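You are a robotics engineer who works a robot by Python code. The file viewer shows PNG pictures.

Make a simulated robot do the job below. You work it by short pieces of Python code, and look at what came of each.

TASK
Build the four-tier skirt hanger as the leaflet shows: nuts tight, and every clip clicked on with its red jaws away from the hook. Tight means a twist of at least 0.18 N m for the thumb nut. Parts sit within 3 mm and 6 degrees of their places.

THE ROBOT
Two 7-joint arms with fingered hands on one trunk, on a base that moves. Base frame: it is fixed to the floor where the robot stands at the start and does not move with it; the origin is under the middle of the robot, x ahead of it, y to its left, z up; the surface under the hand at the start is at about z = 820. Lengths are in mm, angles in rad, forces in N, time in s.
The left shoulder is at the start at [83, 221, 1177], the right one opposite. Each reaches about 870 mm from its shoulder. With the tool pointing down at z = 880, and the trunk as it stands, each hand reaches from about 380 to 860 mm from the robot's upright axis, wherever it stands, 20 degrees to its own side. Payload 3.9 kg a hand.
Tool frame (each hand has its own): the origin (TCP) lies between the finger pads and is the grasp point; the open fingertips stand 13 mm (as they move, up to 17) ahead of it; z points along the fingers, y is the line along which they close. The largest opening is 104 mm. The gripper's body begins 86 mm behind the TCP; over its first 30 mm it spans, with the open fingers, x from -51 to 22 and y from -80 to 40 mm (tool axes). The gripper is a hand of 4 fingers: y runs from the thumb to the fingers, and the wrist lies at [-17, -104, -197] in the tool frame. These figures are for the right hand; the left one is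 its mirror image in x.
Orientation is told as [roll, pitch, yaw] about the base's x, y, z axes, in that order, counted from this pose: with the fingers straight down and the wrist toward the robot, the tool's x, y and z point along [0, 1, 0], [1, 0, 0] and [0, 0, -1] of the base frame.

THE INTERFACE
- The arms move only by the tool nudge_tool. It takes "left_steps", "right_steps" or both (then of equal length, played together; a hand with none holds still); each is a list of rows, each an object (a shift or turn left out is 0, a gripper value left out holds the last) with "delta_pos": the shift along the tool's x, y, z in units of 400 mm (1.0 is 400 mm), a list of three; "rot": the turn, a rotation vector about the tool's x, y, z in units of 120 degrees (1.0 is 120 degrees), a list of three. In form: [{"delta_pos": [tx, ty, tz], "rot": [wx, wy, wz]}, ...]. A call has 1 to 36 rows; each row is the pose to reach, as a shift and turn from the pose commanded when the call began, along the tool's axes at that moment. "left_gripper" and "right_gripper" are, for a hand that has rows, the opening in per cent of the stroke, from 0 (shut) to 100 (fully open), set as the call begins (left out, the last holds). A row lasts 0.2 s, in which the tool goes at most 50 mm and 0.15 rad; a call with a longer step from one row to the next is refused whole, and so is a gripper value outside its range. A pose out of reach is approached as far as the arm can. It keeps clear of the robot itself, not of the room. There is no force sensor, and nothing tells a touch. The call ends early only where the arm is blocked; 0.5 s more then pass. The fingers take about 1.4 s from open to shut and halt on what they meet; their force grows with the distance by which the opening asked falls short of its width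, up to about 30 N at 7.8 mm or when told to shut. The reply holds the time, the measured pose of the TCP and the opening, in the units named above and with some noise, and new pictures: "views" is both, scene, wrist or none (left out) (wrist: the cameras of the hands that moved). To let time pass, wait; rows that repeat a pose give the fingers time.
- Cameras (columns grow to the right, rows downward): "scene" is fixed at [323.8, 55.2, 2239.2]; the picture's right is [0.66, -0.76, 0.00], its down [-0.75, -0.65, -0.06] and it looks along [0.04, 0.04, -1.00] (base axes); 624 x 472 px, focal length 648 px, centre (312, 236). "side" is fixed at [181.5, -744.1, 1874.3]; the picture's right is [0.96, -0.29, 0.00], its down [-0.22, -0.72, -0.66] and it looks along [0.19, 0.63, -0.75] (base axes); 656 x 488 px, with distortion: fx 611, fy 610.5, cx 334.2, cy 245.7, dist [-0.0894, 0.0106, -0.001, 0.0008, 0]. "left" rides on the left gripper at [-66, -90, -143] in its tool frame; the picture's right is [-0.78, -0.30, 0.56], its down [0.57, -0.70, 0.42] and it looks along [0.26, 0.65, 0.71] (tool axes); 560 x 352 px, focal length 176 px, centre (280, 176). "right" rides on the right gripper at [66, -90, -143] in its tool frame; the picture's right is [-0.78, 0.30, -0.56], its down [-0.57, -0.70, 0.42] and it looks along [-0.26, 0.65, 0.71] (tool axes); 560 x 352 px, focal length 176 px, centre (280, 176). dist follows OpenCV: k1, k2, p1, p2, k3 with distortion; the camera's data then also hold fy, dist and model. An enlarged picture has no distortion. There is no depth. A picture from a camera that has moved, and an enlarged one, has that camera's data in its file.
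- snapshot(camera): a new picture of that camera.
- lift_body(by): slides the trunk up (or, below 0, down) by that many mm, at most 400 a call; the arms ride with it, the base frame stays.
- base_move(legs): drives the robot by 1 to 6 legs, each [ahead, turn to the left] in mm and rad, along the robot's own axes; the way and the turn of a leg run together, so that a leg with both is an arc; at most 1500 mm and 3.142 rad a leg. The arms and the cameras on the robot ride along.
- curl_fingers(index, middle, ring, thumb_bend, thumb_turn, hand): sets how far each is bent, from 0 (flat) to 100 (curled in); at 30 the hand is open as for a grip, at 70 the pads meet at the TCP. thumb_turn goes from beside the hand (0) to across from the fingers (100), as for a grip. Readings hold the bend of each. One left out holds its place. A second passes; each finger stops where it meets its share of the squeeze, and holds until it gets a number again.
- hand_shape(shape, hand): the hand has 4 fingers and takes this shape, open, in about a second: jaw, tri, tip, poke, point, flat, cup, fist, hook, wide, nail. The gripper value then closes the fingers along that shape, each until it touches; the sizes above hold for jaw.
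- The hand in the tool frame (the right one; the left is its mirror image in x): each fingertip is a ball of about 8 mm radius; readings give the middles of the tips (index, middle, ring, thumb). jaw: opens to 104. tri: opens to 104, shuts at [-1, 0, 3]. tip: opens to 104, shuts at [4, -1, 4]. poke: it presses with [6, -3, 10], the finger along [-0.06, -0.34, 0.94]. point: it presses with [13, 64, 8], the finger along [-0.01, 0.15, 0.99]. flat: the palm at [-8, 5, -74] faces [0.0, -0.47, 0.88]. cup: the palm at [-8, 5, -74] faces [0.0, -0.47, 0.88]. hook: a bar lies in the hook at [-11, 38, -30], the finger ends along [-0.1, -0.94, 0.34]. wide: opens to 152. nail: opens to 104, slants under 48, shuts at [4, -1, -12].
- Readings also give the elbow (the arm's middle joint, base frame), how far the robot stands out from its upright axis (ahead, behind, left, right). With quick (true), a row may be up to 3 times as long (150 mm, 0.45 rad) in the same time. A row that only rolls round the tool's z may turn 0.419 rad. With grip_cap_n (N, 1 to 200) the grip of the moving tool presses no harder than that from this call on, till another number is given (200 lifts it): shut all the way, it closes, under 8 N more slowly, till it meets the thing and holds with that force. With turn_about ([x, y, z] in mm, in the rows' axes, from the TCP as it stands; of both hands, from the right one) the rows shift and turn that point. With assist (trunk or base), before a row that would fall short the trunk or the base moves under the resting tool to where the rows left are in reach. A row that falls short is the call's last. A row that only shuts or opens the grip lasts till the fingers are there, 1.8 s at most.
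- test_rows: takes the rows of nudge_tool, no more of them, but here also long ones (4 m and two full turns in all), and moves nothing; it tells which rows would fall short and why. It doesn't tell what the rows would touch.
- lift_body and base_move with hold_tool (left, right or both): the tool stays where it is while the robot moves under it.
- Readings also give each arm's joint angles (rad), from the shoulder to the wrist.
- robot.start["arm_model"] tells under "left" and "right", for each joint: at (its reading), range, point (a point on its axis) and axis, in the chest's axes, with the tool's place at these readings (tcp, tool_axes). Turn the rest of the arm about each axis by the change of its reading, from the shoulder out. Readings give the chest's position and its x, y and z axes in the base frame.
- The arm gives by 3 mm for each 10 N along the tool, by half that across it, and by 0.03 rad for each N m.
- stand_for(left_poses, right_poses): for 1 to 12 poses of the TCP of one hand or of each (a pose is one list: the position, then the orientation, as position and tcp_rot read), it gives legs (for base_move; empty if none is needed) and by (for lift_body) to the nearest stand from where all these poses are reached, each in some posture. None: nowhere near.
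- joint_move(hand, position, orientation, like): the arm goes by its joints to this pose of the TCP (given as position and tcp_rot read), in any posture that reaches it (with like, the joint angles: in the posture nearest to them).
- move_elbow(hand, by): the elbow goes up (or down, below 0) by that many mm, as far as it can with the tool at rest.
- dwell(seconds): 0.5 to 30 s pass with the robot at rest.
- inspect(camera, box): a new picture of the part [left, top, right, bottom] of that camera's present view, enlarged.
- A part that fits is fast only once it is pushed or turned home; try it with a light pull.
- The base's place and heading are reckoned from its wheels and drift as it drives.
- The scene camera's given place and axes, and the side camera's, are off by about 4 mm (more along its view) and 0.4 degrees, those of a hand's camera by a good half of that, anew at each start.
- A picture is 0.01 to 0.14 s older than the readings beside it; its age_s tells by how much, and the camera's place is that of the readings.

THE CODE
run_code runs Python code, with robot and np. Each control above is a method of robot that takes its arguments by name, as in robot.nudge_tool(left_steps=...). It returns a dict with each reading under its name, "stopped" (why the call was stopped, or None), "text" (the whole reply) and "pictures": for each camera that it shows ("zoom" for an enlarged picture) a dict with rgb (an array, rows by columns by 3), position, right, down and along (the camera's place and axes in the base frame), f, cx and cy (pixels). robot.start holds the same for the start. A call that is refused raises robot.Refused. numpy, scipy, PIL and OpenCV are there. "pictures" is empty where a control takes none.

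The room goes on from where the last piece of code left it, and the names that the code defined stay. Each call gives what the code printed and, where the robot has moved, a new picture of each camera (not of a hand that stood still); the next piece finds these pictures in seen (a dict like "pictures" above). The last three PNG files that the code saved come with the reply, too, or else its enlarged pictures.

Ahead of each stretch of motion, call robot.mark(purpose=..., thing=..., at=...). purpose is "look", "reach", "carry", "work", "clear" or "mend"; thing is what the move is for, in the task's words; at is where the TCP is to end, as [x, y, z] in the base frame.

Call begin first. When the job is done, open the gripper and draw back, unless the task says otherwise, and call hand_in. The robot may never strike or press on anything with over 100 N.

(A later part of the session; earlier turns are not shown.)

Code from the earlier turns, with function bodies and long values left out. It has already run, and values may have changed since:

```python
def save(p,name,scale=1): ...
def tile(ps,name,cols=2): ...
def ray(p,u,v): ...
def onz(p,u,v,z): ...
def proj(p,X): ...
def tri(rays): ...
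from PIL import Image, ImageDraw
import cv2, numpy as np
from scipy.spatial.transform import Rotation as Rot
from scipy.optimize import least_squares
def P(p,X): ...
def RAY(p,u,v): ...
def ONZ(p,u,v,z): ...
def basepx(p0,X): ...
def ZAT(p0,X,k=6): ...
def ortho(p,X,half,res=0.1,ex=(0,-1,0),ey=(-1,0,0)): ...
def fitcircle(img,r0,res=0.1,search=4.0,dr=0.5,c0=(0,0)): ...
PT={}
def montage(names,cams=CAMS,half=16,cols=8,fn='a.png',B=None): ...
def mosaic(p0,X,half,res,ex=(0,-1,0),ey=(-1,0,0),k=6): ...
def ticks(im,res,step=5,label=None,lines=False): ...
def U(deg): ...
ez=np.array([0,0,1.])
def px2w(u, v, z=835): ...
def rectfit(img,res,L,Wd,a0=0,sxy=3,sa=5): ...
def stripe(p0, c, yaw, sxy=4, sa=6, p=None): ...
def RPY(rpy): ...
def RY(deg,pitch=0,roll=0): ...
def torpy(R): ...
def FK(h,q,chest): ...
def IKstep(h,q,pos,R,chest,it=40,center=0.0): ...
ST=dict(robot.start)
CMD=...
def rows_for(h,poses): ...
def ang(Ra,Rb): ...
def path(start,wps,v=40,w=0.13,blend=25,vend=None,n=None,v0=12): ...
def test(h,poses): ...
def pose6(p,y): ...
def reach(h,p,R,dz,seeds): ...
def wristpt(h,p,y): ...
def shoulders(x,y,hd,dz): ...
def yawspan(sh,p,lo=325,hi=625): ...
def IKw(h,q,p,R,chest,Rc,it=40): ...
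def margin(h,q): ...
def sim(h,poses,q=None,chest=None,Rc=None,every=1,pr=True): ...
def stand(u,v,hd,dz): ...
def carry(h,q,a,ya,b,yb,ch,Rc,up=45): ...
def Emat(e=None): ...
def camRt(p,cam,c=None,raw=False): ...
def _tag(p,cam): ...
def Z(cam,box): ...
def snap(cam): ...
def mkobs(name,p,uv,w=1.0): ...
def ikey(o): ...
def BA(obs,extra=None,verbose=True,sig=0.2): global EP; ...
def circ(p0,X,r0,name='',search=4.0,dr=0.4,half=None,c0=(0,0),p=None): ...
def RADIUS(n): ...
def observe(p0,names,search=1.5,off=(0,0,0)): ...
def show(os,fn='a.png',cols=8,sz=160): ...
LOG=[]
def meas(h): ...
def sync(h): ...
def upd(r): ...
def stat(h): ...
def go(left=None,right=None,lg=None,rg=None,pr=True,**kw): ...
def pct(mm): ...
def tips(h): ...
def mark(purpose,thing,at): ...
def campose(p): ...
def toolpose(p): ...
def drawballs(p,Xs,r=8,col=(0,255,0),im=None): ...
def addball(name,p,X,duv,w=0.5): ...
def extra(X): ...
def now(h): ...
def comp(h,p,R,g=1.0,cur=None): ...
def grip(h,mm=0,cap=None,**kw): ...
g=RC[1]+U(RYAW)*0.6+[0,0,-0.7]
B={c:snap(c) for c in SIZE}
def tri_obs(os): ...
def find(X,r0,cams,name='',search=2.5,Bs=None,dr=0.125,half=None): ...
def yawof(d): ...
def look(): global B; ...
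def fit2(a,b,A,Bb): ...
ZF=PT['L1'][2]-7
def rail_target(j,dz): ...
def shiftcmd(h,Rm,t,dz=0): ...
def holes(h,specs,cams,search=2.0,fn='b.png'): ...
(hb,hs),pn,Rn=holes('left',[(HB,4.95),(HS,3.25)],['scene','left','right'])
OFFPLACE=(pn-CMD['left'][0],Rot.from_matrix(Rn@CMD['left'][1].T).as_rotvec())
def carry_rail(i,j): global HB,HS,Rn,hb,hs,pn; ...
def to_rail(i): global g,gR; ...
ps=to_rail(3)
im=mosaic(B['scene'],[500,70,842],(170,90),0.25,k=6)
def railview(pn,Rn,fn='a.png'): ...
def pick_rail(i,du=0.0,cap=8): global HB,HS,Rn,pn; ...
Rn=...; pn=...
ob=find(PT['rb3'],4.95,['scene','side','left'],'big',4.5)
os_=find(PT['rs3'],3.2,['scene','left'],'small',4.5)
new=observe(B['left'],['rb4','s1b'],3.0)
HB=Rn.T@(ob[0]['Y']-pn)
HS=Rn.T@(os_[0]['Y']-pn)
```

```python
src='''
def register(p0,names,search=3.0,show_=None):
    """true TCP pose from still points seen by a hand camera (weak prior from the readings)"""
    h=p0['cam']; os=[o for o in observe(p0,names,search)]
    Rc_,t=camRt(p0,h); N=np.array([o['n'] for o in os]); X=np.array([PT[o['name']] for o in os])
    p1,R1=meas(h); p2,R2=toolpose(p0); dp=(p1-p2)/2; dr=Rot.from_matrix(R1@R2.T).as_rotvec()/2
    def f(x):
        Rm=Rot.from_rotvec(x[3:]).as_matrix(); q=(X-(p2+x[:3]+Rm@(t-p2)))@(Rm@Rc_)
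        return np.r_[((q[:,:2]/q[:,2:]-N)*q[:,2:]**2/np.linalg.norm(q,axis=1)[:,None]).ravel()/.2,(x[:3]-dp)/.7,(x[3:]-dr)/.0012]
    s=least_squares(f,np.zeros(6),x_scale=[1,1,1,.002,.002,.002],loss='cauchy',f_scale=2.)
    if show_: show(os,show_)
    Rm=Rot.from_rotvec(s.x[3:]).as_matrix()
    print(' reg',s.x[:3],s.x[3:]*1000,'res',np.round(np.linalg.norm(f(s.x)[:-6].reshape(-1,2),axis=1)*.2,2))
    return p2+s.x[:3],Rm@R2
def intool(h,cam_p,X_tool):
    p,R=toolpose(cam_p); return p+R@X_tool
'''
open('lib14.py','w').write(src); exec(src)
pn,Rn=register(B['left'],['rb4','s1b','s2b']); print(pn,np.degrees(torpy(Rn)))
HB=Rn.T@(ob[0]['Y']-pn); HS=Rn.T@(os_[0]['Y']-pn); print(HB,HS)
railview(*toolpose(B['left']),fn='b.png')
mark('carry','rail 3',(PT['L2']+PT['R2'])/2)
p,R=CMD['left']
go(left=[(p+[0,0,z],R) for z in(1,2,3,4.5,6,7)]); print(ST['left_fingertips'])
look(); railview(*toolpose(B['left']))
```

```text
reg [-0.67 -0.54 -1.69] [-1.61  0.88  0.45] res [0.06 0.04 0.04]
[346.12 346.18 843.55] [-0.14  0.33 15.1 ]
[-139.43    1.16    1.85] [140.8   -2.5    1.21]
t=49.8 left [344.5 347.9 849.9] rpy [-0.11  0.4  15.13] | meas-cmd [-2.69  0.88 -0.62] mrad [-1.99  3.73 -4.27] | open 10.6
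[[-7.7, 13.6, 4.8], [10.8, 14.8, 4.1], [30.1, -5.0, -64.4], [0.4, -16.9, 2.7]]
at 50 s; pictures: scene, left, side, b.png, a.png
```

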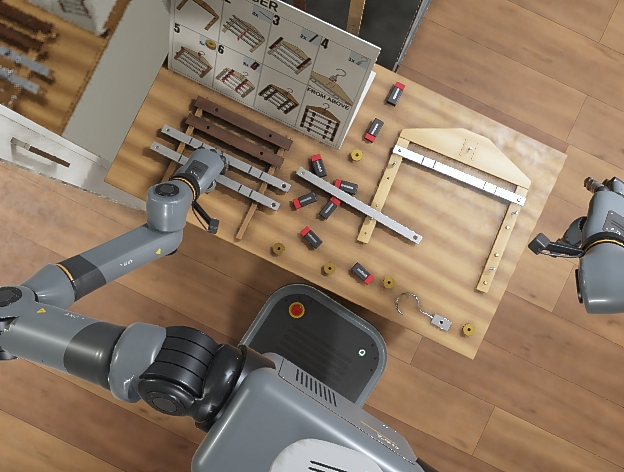

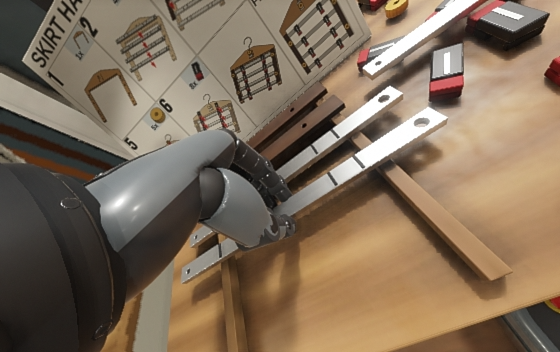

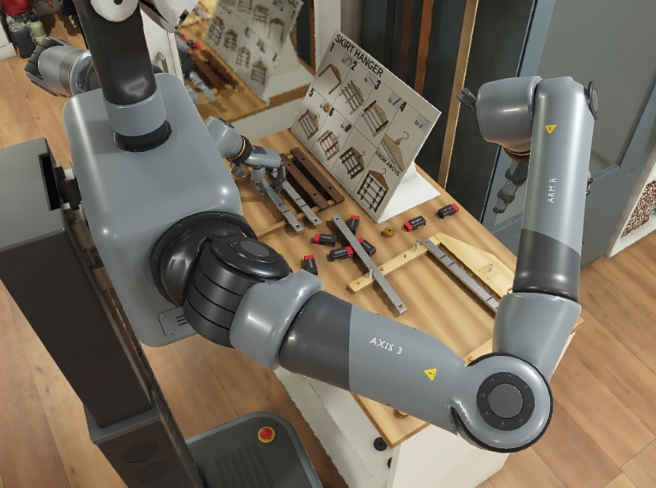

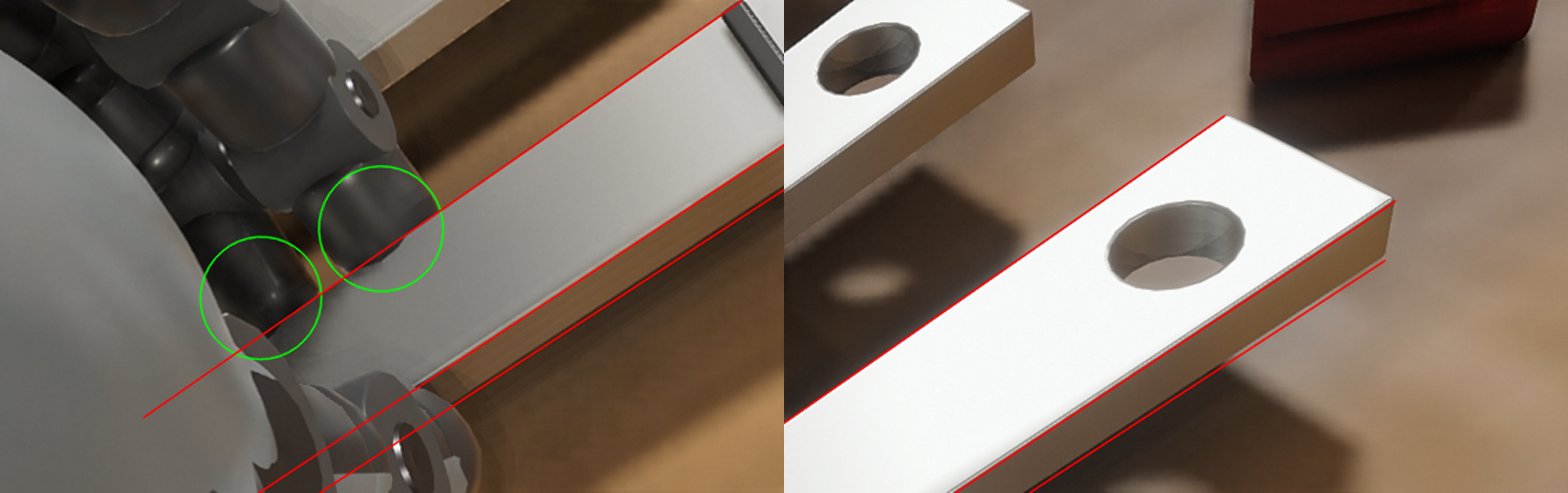

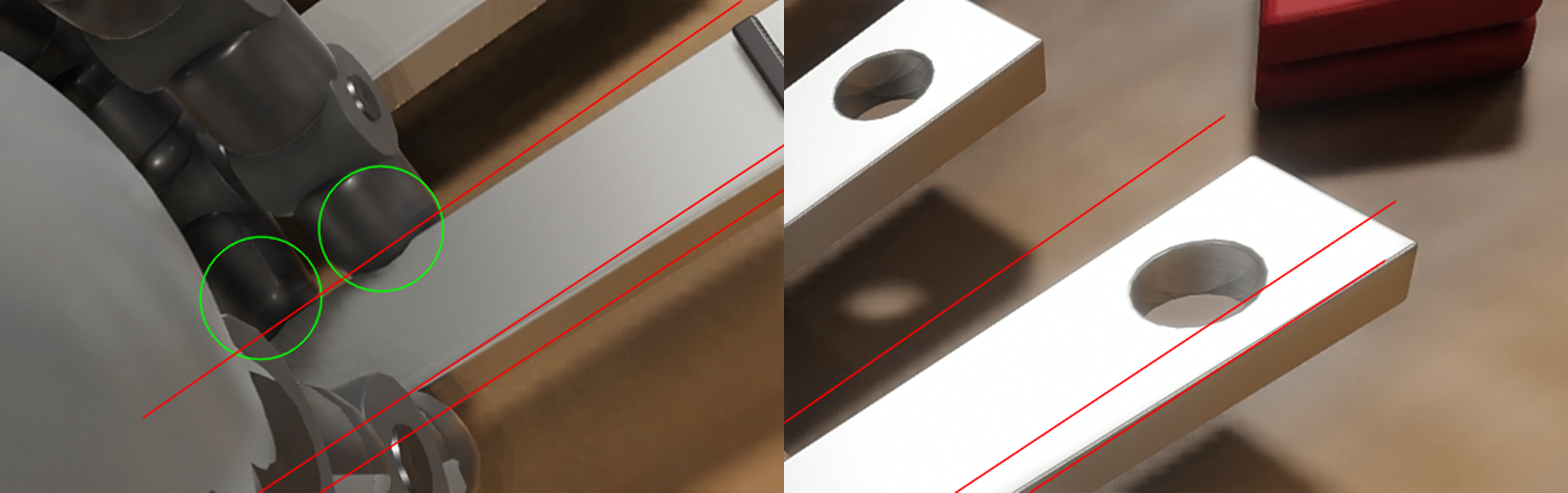

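```python
pn,Rn=register(B['left'],['rb4','s1b','s2b']); print(pn,np.degrees(torpy(Rn)))
ob=find(pn+Rn@HB,4.95,['scene','side','left'],'big',7); os_=find(pn+Rn@HS,3.2,['scene','left'],'small',7)
for o in ob+os_: print(o['name'],o['cam'],o['Y'],round(o['s'],1))
a,b=tri_obs(ob),tri_obs(os_); print(a,b,np.linalg.norm(a[0]-b[0])); show(ob+os_,'b.png',5,200)
print(tri_obs(ob[:2]))
HB2=Rn.T@(a[0]-pn); HS2=Rn.T@(b[0]-pn); print(HB2,HS2)
tile([ZAT(B['side'],pn),ZAT(B['side'],a[0]),Z('left',[165,240,258,298]),Z('left',[255,200,348,258])],'a.png',2)
```

```text
reg [-0.68  0.01 -0.19] [-0.62  0.36  0.59] res [0.01 0.04 0.04]
[344.79 347.57 849.7 ] [-0.08  0.38 15.09]
big scene [379.16 212.2  848.05] 20.0
big side [378.92 209.68 848.05] 15.3
big left [377.92 213.68 848.05] 20.2
small scene [307.95 484.17 848.3 ] 17.8
small left [309.59 487.21 848.3 ] 16.3
(array([379.53, 212.57, 845.21]), [0.2597328687906819, 0.19214839776039766, 0.37755573173611184]) (array([308.49, 483.28, 850.88]), [0.5276849820574753, 0.527684982057413]) 279.9350440436449
(array([379.4 , 212.52, 845.  ]), [0.11137836042199874, 0.11137836042196793])
[-139.38   -1.57    4.7 ] [140.48   0.28  -1.38]
at 50 s; pictures: b.png, a.png
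```

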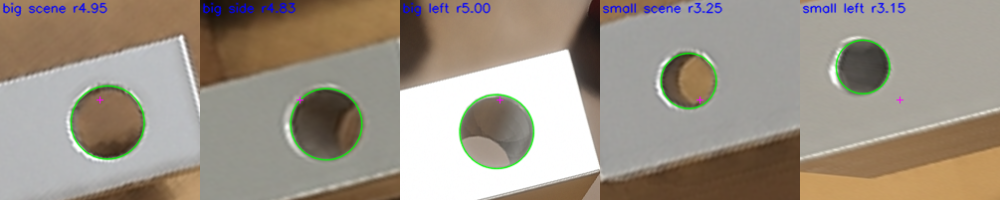

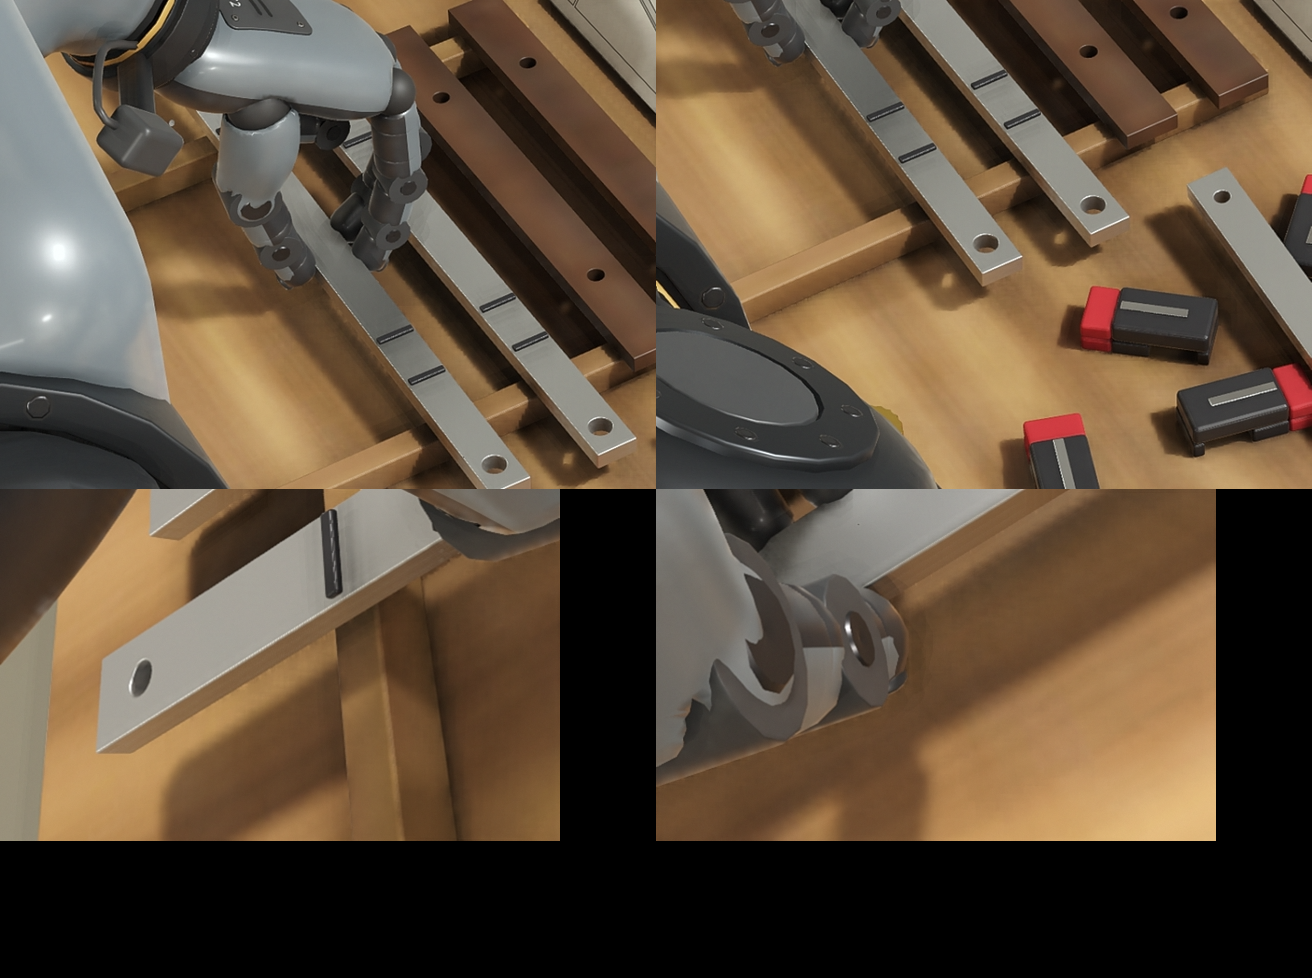

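```python
HB,HS=HB2,HS2; railview(*toolpose(B['left']))
```

```text
at 50 s; pictures: a.png
```

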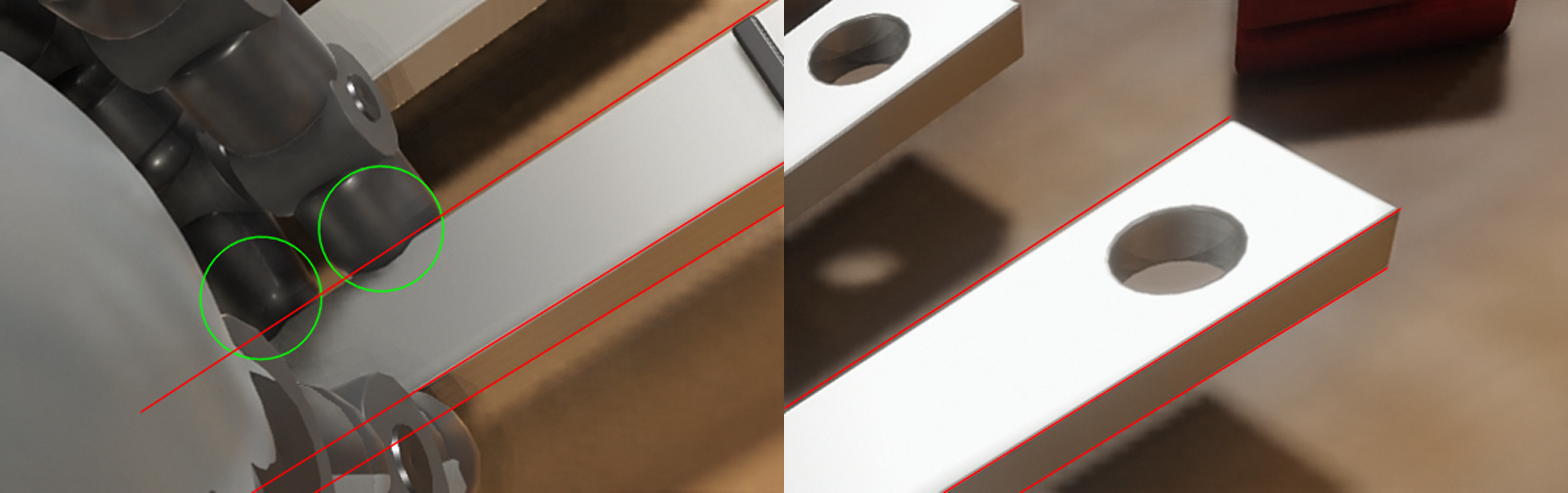

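```python
def carry_rail(i,j,name=None,dz=13.0):
    global HB,HS,pn,Rn,hb,hs
    tp,tR=rail_target(j,dz); tp=tp-OFFPLACE[0]; tR=Rot.from_rotvec(-OFFPLACE[1]).as_matrix()@tR
    c0=CMD['left']
    ps=path(c0,[(np.r_[c0[0][:2],892],c0[1]),(np.r_[(c0[0][:2]+tp[:2])/2+[0,-10],894],Rot.from_matrix([c0[1],tR]).mean().as_matrix()),(np.r_[tp[:2],893],tR),(tp,tR)],v=34,blend=22,vend=8,v0=8)
    print(test('left',ps)['text'].split('\n')[0])
    mark('carry',name or 'rail %d'%i,tp-[0,0,dz]); go(left=ps); print(ST['left_fingertips'])
    (hb,hs),pn,Rn=holes('left',[(HB,4.95),(HS,3.25)],['scene','left','right'],6)
    HB=Rn.T@(hb-pn); HS=Rn.T@(hs-pn); print(HB,HS,'err big',hb-PT['R%d'%j],'small',hs-PT['L%d'%j])
OFFPLACE=(np.array([-2.0,-1.2,-1.4]),np.array([-2.5,4.5,-2.5])/1000)
carry_rail(3,2)
```

```text
every row is in reach
t=54.1 left [634.  -67.8 858. ] rpy [-1.32 -0.06 19.19] | meas-cmd [-1.53  0.9   1.16] mrad [-1.44 -2.6   1.93] | open 0.0
[[-7.2, 4.7, 4.0], [11.1, 7.0, 4.6], [30.3, -7.1, -54.3], [0.8, -8.6, 1.6]]
 hole [ 672.38 -198.69  855.8 ] tri [ 672.91 -198.86  855.8 ] [0.54 1.08 1.15] pred [ 678.55 -200.83  856.08]
 hole [583.44  63.68 859.5 ] tri [586.31  60.94 859.5 ] [3.93 3.69 3.96] pred [588.47  64.21 856.19]
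[-135.32   -6.7     4.89] [141.55  -4.65  -4.72] err big [-5.01  3.9  16.08] small [-4.66  0.35 19.74]
at 54 s; pictures: scene, left, side, b.png
```

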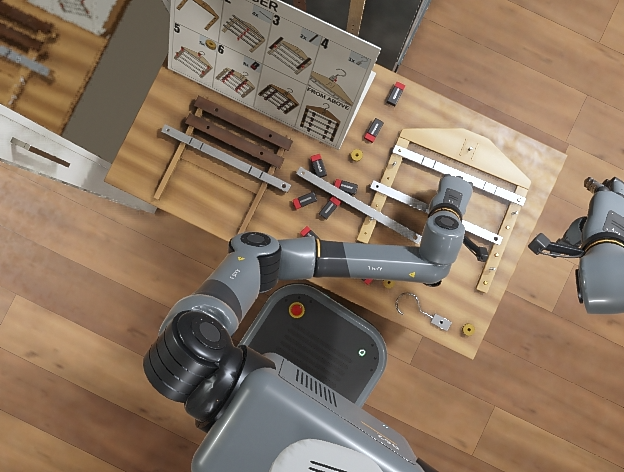

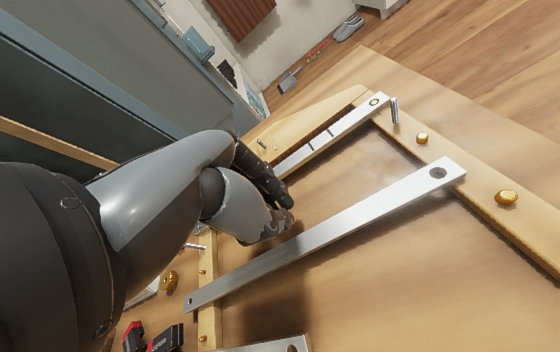

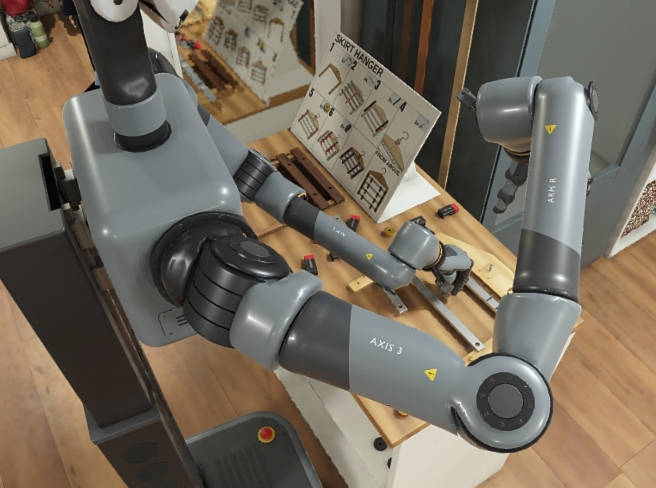

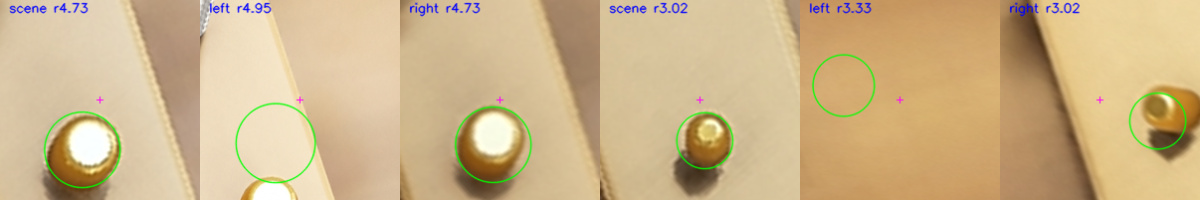

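```python
look()
new=observe(B['scene'],['H','RA','LA','LB','L4','L2','R2','R3','L3'],1.5); print([(o['name'],o['Y']-PT[o['name']]) for o in new])
fu=PT['L1']+PT['R1']-PT['L4']-PT['R4']; fu[2]=0; fu/=np.linalg.norm(fu); fv=np.cross(ez,fu); FY=yawof(fu); FC=(PT['L1']+PT['R1']+PT['L4']+PT['R4'])/4; FC[2]=ZF; print(FY,FC)
def F(u,v,z): return FC+fu*u+fv*v+ez*(z-ZF)
def toF(X): return np.array([(X-FC)@fu,(X-FC)@fv,X[2]])
im=mosaic(B['scene'],F(-10,70,841),(250,130),0.33,-fv,-fu); Image.fromarray(ticks(im,0.33,10)).save('a.png')
im=mosaic(B['left'],F(-10,0,841),(170,70),0.25,-fv,-fu,k=4); Image.fromarray(ticks(im,0.25,10)).save('b.png')
print(LOG[-1])
```

```text
[('H', array([-0.02, -0.02,  0.  ])), ('RA', array([ 0.02, -0.02,  0.  ])), ('LA', array([-0.14,  0.14,  0.  ])), ('LB', array([0.06, 0.1 , 0.  ])), ('L4', array([ 0.14, -0.26,  0.  ])), ('L2', array([ 0.22, -0.1 ,  0.  ])), ('R2', array([-0.06,  0.06,  0.  ])), ('R3', array([-0.06, -0.06,  0.  ])), ('L3', array([ 0.22, -0.1 ,  0.  ]))]
18.482503969279325 [601.85 -79.91 832.77]
time: 54.1
left_position: [634.0, -67.8, 858.0]
left_tcp_rot: [-0.023, -0.001, 0.335]
left_opening: 0.0
left_shape: tri
left_bend: [70.0, 70.0, 95.0, 69.0, 100.0]
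left_fingertips: [[-7.2, 4.7, 4.0], [11.1, 7.0, 4.6], [30.3, -7.1, -54.3], [0.8, -8.6, 1.6]]
left_joint angles: [0.487, 0.19, -1.045, 1.351, -0.122, -1.246, 1.407]
left_elbow: [269.6, 145.4, 1088.6]
right_position: [655.3, -198.4, 1243.5]
right_tcp_rot: [0.0, 0.0, 0.14]
right_opening: 103.7
right_shape: jaw
right_bend: [30.0, 30.0, 30.0, 30.0, 98.0]
right_fingertips: [[11.8, 59.1, 3.0], [-11.4, 60.4, 3.7], [-35.1, 59.9, -0.3], [0.1, -60.1, 0.6]]
right_joint angles: [1.004, 1.121, -0.531, 1.89, -2.065, 1.576, -2.346]
right_elbow: [414.9, -522.0, 1320.4]
left joints allow a turn about the tool's z of: [2.443, -0.698]
trunk travel left (down, up): [-792.0, 148.0]
robot x, y, heading: [80.1, -123.4, 0.139]
stands out: [636.0, 244.0, 314.0, 518.0]
chest position: [80.0, -124.6, 1340.0]
chest axes: [[0.9901, 0.1406, -0.0001], [-0.1406, 0.9901, 0.0002], [0.0002, -0.0002, 1.0]]
at 54 s; pictures: a.png, b.png
```

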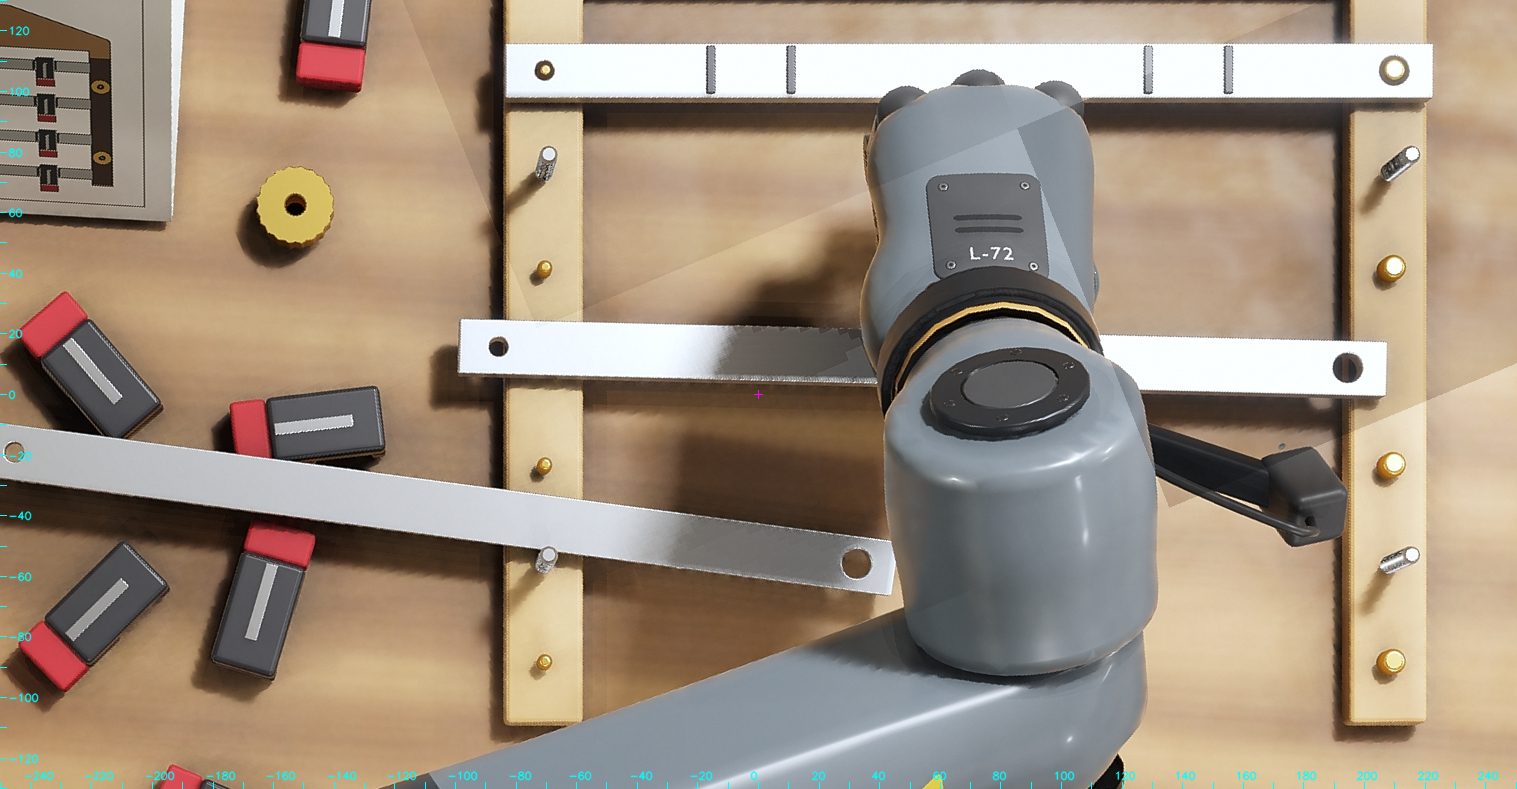

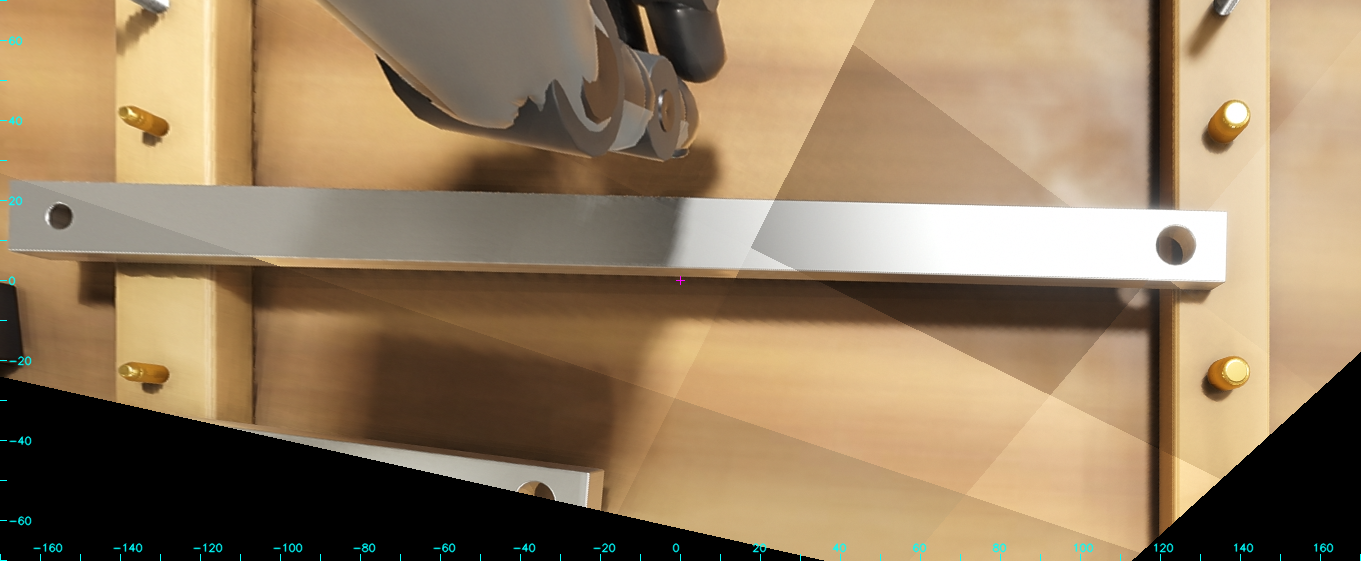

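```python
pn,Rn=register(B['left'],['RA','R2','R3','L2','LA']); print(pn)
T=pn+np.array(ST['left_fingertips'])@Rn.T
def crop(p,X,half=70,s=4,balls=None):
    im=np.asarray(p['rgb']).astype(np.uint8); u,v=P(p,X); M=np.array([[s,0,-s*(u-.5)+half*s],[0,s,-s*(v-.5)+half*s]])
    out=cv2.warpAffine(im,M,(2*half*s,2*half*s),flags=cv2.INTER_CUBIC); out=(255*(out/255.)**0.7).astype(np.uint8)
    q=dict(p); q.update(rgb=out,f=p['f']*s,cx=(p['cx']-u)*s+half*s+.5,cy=(p['cy']-v)*s+half*s+.5)
    return drawballs(q,balls,8) if balls is not None else out
pr,Rr=toolpose(B['right']); Tr=pr+np.array(ST['right_fingertips'])@Rr.T
pc,Rc_=toolpose(B['left']); Tc=pc+np.array(ST['left_fingertips'])@Rc_.T
tile([crop(ZAT(B['side'],pn),pn+[0,0,5],70,4,T[[0,1,3]]),crop(ZAT(B['side'],Tr[3]),Tr[3],70,4,Tr[[3]]),crop(ZAT(B['side'],Tr[2]),Tr[2],70,4,Tr[:3]),
      crop(ZAT(B['scene'],Tr[0]),Tr[0],70,4,Tr[:3]),crop(ZAT(B['left'],pc),pc,140,2,Tc[[0,1,3]]),crop(ZAT(B['right'],Tr[3]),Tr[3],140,2,Tr[[3]])],'a.png',3)
```

```text
reg [-0.17 -0.43  0.07] [-1.59 -0.06  0.9 ] res [0.24 0.19 0.1  0.09 1.62]
[634.4  -69.8  857.69]
at 54 s; pictures: a.png
```

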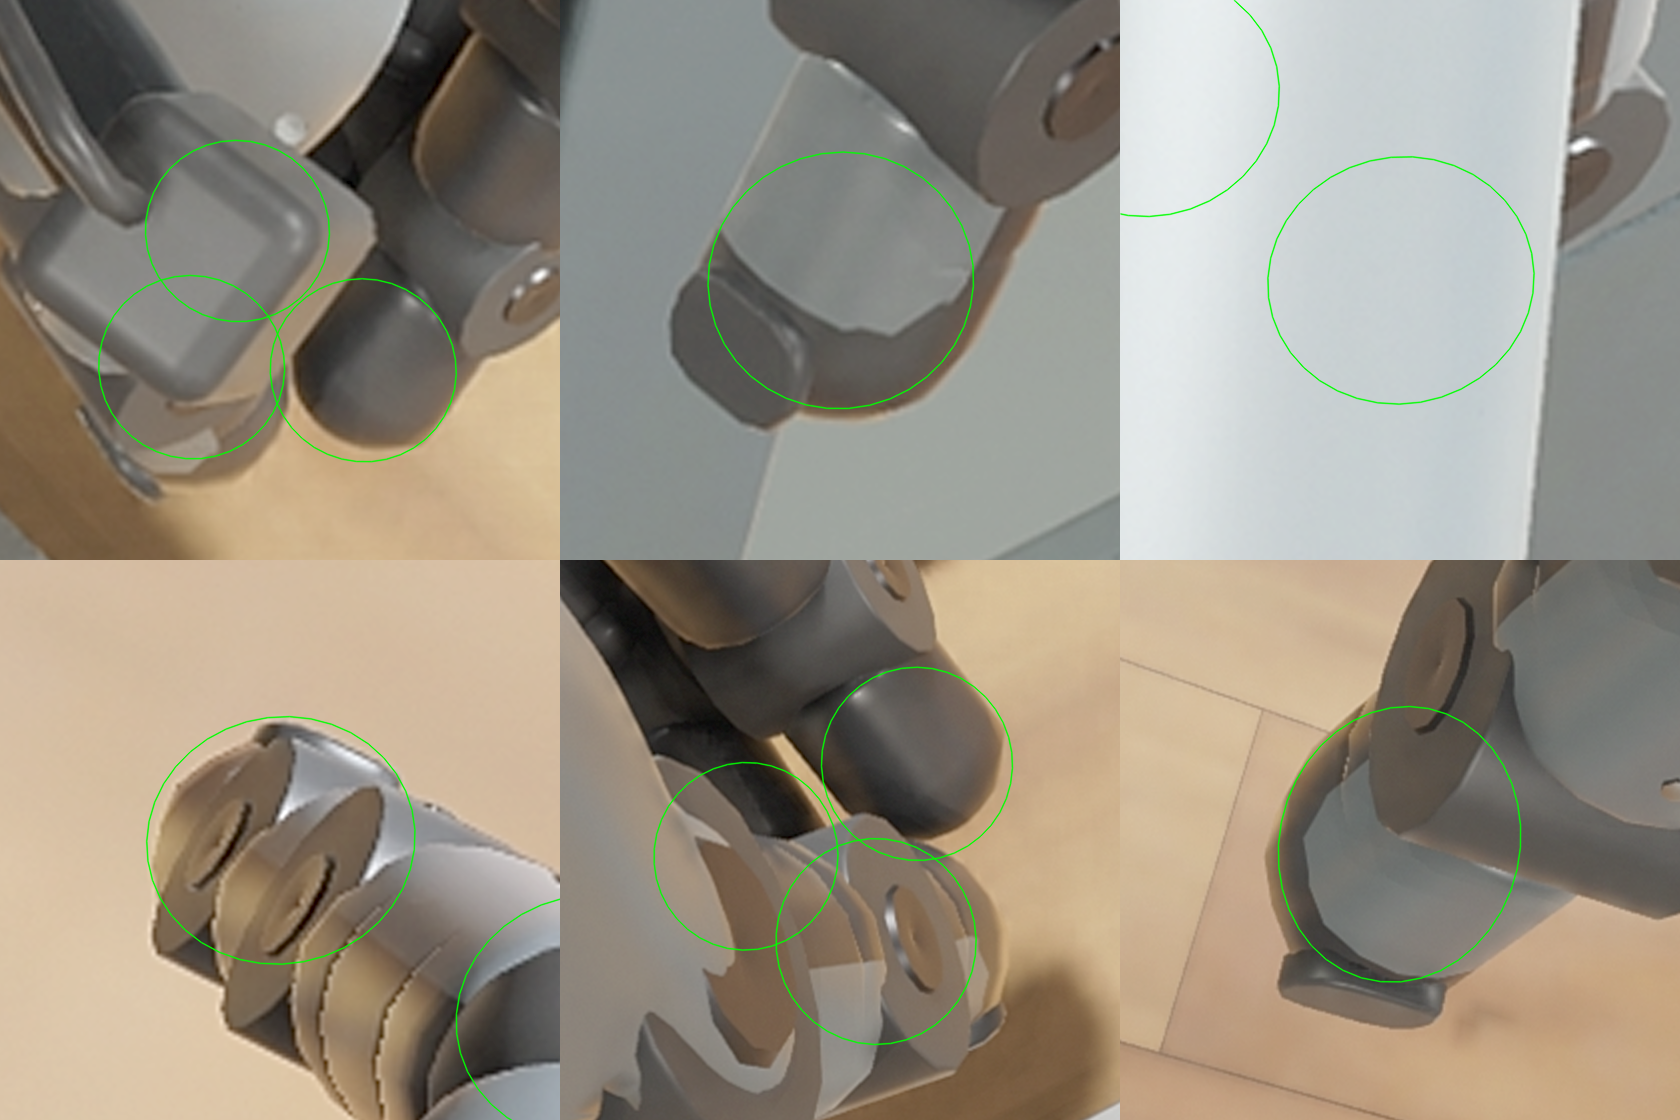

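```python
def railfind(Xb,Xs,cams,search=4,fn='b.png'):
    ob=find(Xb,4.95,cams[0],'big',search); os_=find(Xs,3.2,cams[1],'small',search); show(ob+os_,fn,len(ob+os_),180)
    out=[]
    for os in(ob,os_):
        Y,e=tri_obs(os) if len(os)>1 else (os[0]['Y'],[0]); out.append(Y); print('  F',toF(Y),np.round(e,2),[round(o['s']) for o in os],'scene at guess z',toF(os[0]['Y']))
    print('  length',np.linalg.norm(out[0]-out[1])); return out
Bb,Bs=railfind(F(-1,-124.5,840.8),F(6,156,840.8),(['scene','left','right'],['scene','left','right']))
Ab,As=railfind(F(-66,38,837),F(-29,316,848),(['scene','side','right'],['scene','side']),fn='a.png')
```

```text
F [  -0.59 -124.47  839.44] [0.51 0.09 0.59] [19, 19, 17] scene at guess z [  -1.2  -124.47  840.8 ]
  F [  6.18 155.84 840.5 ] [0.39 0.09 0.45] [20, 15, 17] scene at guess z [  5.77 155.7  840.8 ]
  length 280.40055460468653
  F [-63.38  38.85 835.89] [2.74 0.73 3.27] [16, 13, 3] scene at guess z [-65.43  37.05 837.  ]
  F [-29.61 315.27 845.11] [0.01 0.01] [16, 13] scene at guess z [-30.03 315.08 848.  ]
  length 278.6283789871154
at 54 s; pictures: b.png, a.png
```

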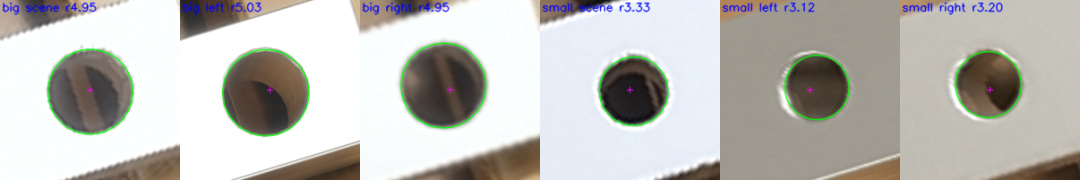

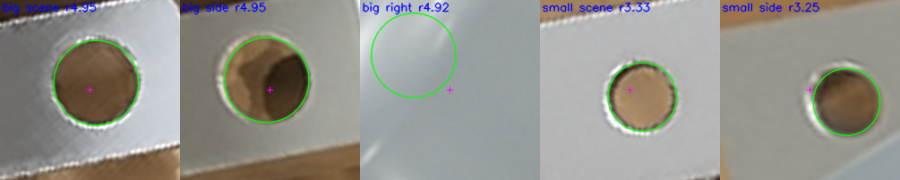

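```python
Bb,Bs=F(-1.2,-124.5,840.8),F(5.8,155.7,840.8)
def lean_pose(hb_t,hs_t,th=35,u=20.65,dz=0.,v=9):
    """TCP pose that puts the held rail, rolled by th, with its near lower edge at frame u"""
    ax=(hs_t-hb_t)/np.linalg.norm(hs_t-hb_t); w=np.cross([0,0,1.],ax); w/=np.linalg.norm(w); dn=np.cross(ax,w)
    Rt=np.c_[ax,w,dn]; piv=(hb_t+hs_t)/2-9*w+8*dn
    Rw=RY(FY,-th)@Rt.T
    return F(u,v,ZF+dz)-Rw@piv,Rw
y=yawof(Bs-Bb)-90; g=(Bb+Bs)/2+U(y)*0.3+U(y+90)*0.0+[0,0,-0.7]; gR=RY(y)
c0=CMD['left']; tg=comp('left',g,gR,0.8,cur=(pn,Rn))
ps=path(c0,[(np.r_[tg[0][:2],862],tg[1]),(tg[0]+[0,0,0],tg[1])],v=20,blend=8,vend=5,v0=8)
lp=lean_pose(np.array([-140,0,-.7]),np.array([140,0,-.7])); print(lp[0],toF(lp[0]))
ps2=path(tg,[lp]); print(sim('left',ps+ps2,every=4)); print(test('left',ps+ps2)['text'])
mark('mend','fallen rail 3',g)
go(left=ps,lg=pct(28)); print(ST['left_fingertips'])
look(); pn,Rn=register(B['left'],['RA','R2','R3','L2']); print(pn-g)
```

```text
[621.6  -63.82 843.91] [ 23.84   9.   843.91]
3 [600. -63. 839.] 17 [ 0.41  0.24 -1.09  1.43 -0.17 -1.24  1.41] elbow [ 247.  159. 1083.] 
7 [614. -64. 842.] 18 [ 0.39  0.24 -1.23  1.29 -0.65 -1.19  1.77] elbow [ 238.  157. 1078.] 
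10 [622. -64. 844.] 18 [ 0.41  0.2  -1.32  1.13 -0.89 -1.23  2.01] elbow [ 243.  146. 1078.] 
(array([ 0.41,  0.2 , -1.32,  1.13, -0.89, -1.23,  2.01]), (0.6, 2, 10))
every row is in reach
left fingertips at the last pose, as now bent (base frame): [[628.0, -69.0, 843.0], [624.0, -51.0, 844.0], [576.0, -47.0, 884.0], [614.0, -66.0, 837.0]]
t=55.4 left [598.2 -63.7 838.3] rpy [-0.06  0.46 16.9 ] | meas-cmd [-2.07 -0.28 -1.12] mrad [-2.89  5.26 -1.58] | open 27.8
[[-8.7, 22.5, 4.4], [11.2, 21.4, 4.3], [30.3, -7.1, -54.3], [0.4, -23.0, 3.7]]
 reg [-1.01 -1.68 -0.25] [-0.54  1.49  0.23] res [0.22 0.17 0.16 0.07]
[-0.16 -0.53 -1.79]
at 55 s; pictures: scene, left, side, 999_zoom.png, 1000_zoom.png, 1001_zoom.png
```

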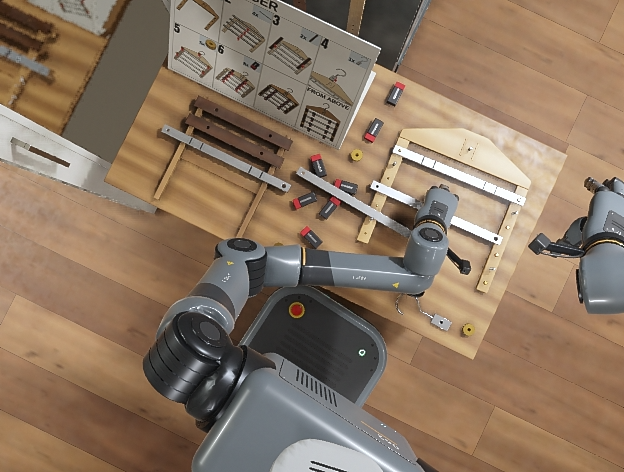

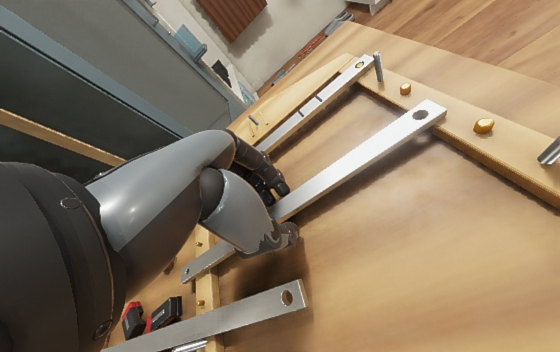

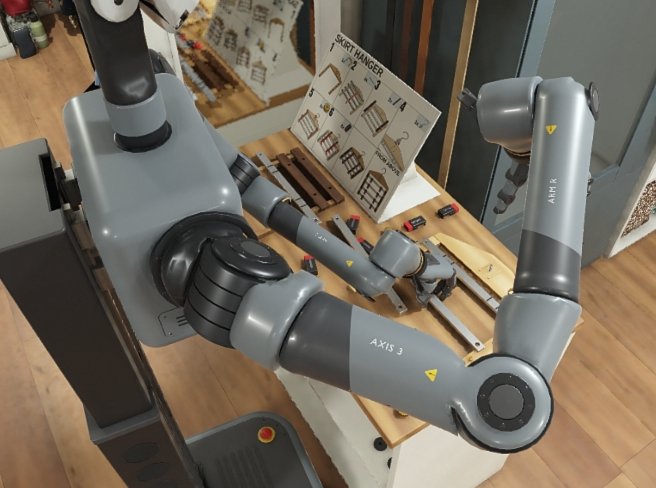

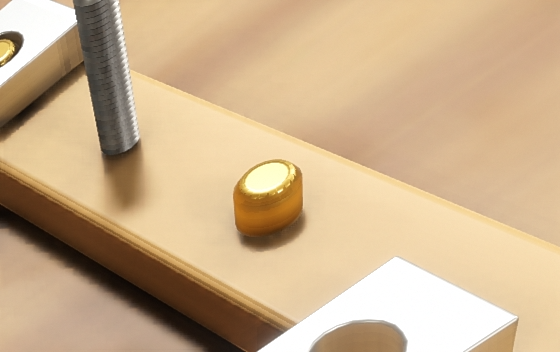

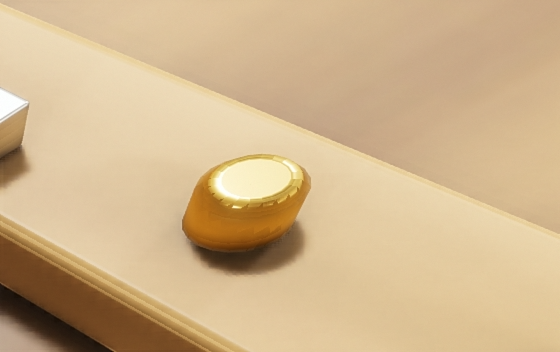

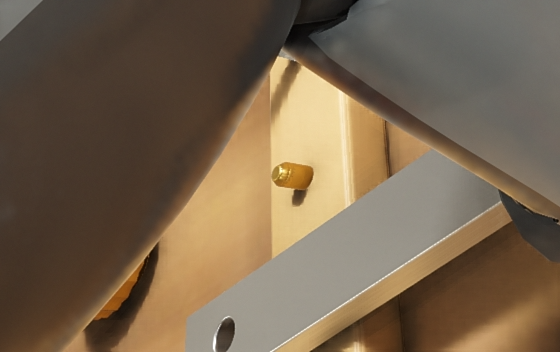

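```python
src='''
def inhand(h,specs,guess_search=4.0,pr=True):
    """places of the held part's two holes in the tool frame from the hand camera alone (rays), as planar shifts at the guessed depth"""
    p0=B[h]; pc,Rc_=toolpose(p0); out=[]
    for X,r0 in specs:
        p=ZAT(p0,pc+Rc_@X); res=0.1
        im=ortho(p,pc+Rc_@X,12,res,-Rc_[:,0],-Rc_[:,1]); s,ox,oy,r=fitcircle(im,r0,res,guess_search,0.15)
        Y=X+np.array([-ox,-oy,0]); out.append(Y)
        if pr: print('  in hand',Y,'r %.2f s %.0f'%(r,s))
    return out
'''
open('lib15.py','w').write(src); exec(src)
p,R=CMD['left']
go(left=[(p+[0.2,0.4,2.0],R)])
grip('left',0,200); print(ST['left_fingertips'])
look(); pn,Rn=register(B['left'],['RA','R2','R3','L2']); print(pn-g)
a,b=railfind(Bb,Bs,(['scene','left','right'],['scene','left','right']))
HB=Rn.T@(a-pn); HS=Rn.T@(b-pn); print(HB,HS); railview(*toolpose(B['left']))
```

```text
t=56.0 left [598.8 -64.4 840.7] rpy [-0.17  0.34 16.9 ] | meas-cmd [-1.67 -1.38 -0.72] mrad [-4.22  2.76 -1.57] | open 27.8
t=57.1 left [599.1 -65.  839.9] rpy [-0.06  0.46 16.9 ] | meas-cmd [-1.37 -1.98 -1.52] mrad [-2.89  5.26 -1.58] | open 15.6
[[-8.4, 14.6, 3.5], [11.2, 13.2, 2.4], [30.4, -7.2, -55.4], [0.4, -14.8, 1.7]]
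 reg [ 0.51 -0.06  0.57] [0.07 0.51 0.3 ] res [0.17 0.18 0.11 0.07]
[-0.54 -0.02  0.42]
  F [   0.64 -124.61  839.24] [0.32 0.46 0.76] [19, 20, 17] scene at guess z [   0.27 -124.53  840.8 ]
  F [  1.84 156.16 840.09] [0.53 0.31 0.75] [20, 10, 16] scene at guess z [  1.4  155.78 840.8 ]
  length 280.77133734714363
[-140.34    2.25    1.45] [140.36  -3.93   0.26]
at 57 s; pictures: scene, left, side, b.png, a.png
```

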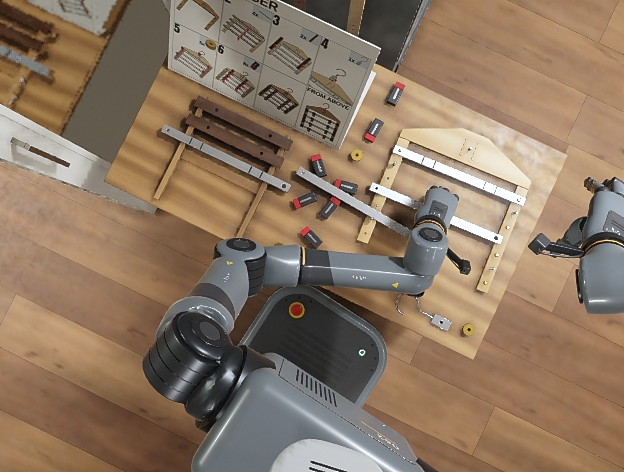

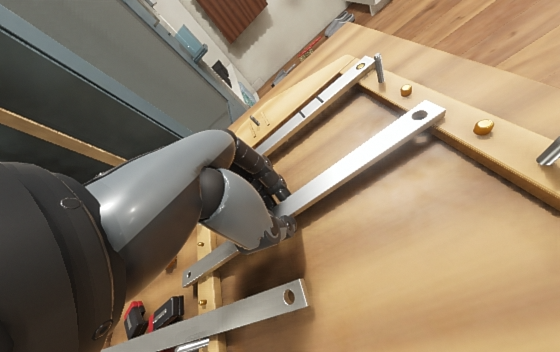

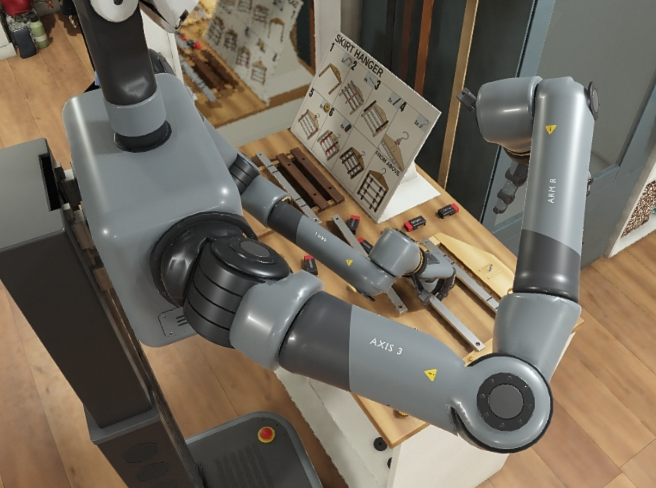

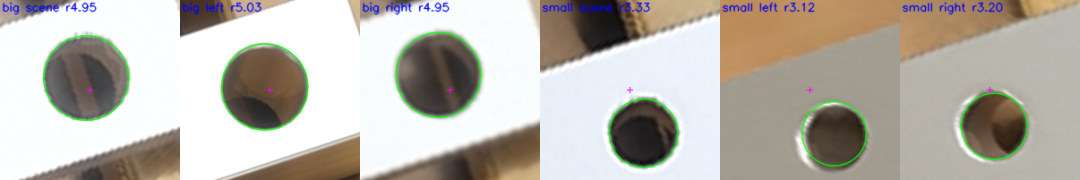

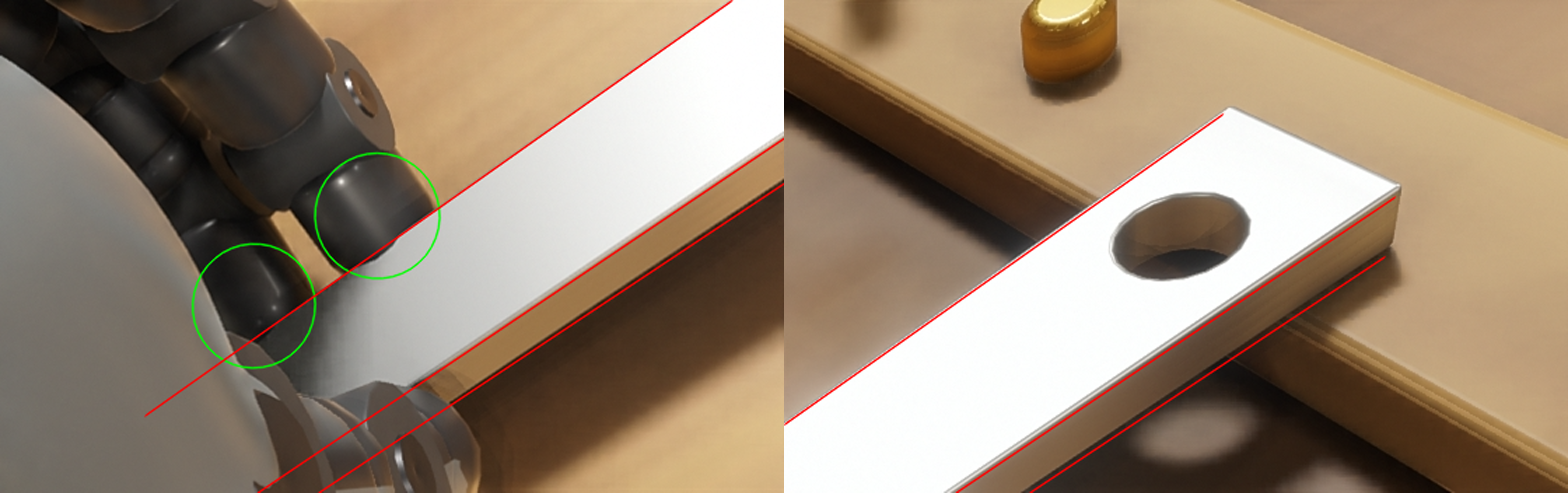

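```python
HB[2]=0.0;HS[2]=-0.2
ih0=inhand('left',[(HB,4.95),(HS,3.2)])
c0=CMD['left']; off=pn-c0[0]
l1=lean_pose(HB,HS,20,2,5,12); l2=lean_pose(HB,HS,35,17.5,3.5,9)
ps=[c0]+path(c0,[(c0[0]+[0,0,5],c0[1]),(l1[0]-off,l1[1]),(l2[0]-off,l2[1])],v=20,w=.09,blend=5,v0=4,vend=5)
print(len(ps),test('left',ps)['text'].split('\n')[0])
mark('mend','fallen rail 3',l2[0]); go(left=ps); print(ST['left_fingertips'])
look(); ih1=inhand('left',[(HB,4.95),(HS,3.2)],8); railview(*toolpose(B['left']))
```

```text
in hand [-140.34    1.85    0.  ] r 5.10 s 20
  in hand [140.04  -4.25  -0.2 ] r 3.10 s 15
10 every row is in reach
t=59.5 left [618.4 -63.9 849.6] rpy [  0.74 -34.78  16.84] | meas-cmd [-2.19 -0.46  0.32] mrad [-2.42  3.14 -2.68] | open 12.4
[[-8.4, 14.6, 3.5], [11.2, 13.2, 2.4], [30.4, -5.0, -63.8], [0.4, -14.8, 1.7]]
  in hand [-140.1     2.49    0.  ] r 4.92 s 18
  in hand [140.24  -3.57  -0.2 ] r 3.05 s 15
at 60 s; pictures: scene, left, side, a.png
```

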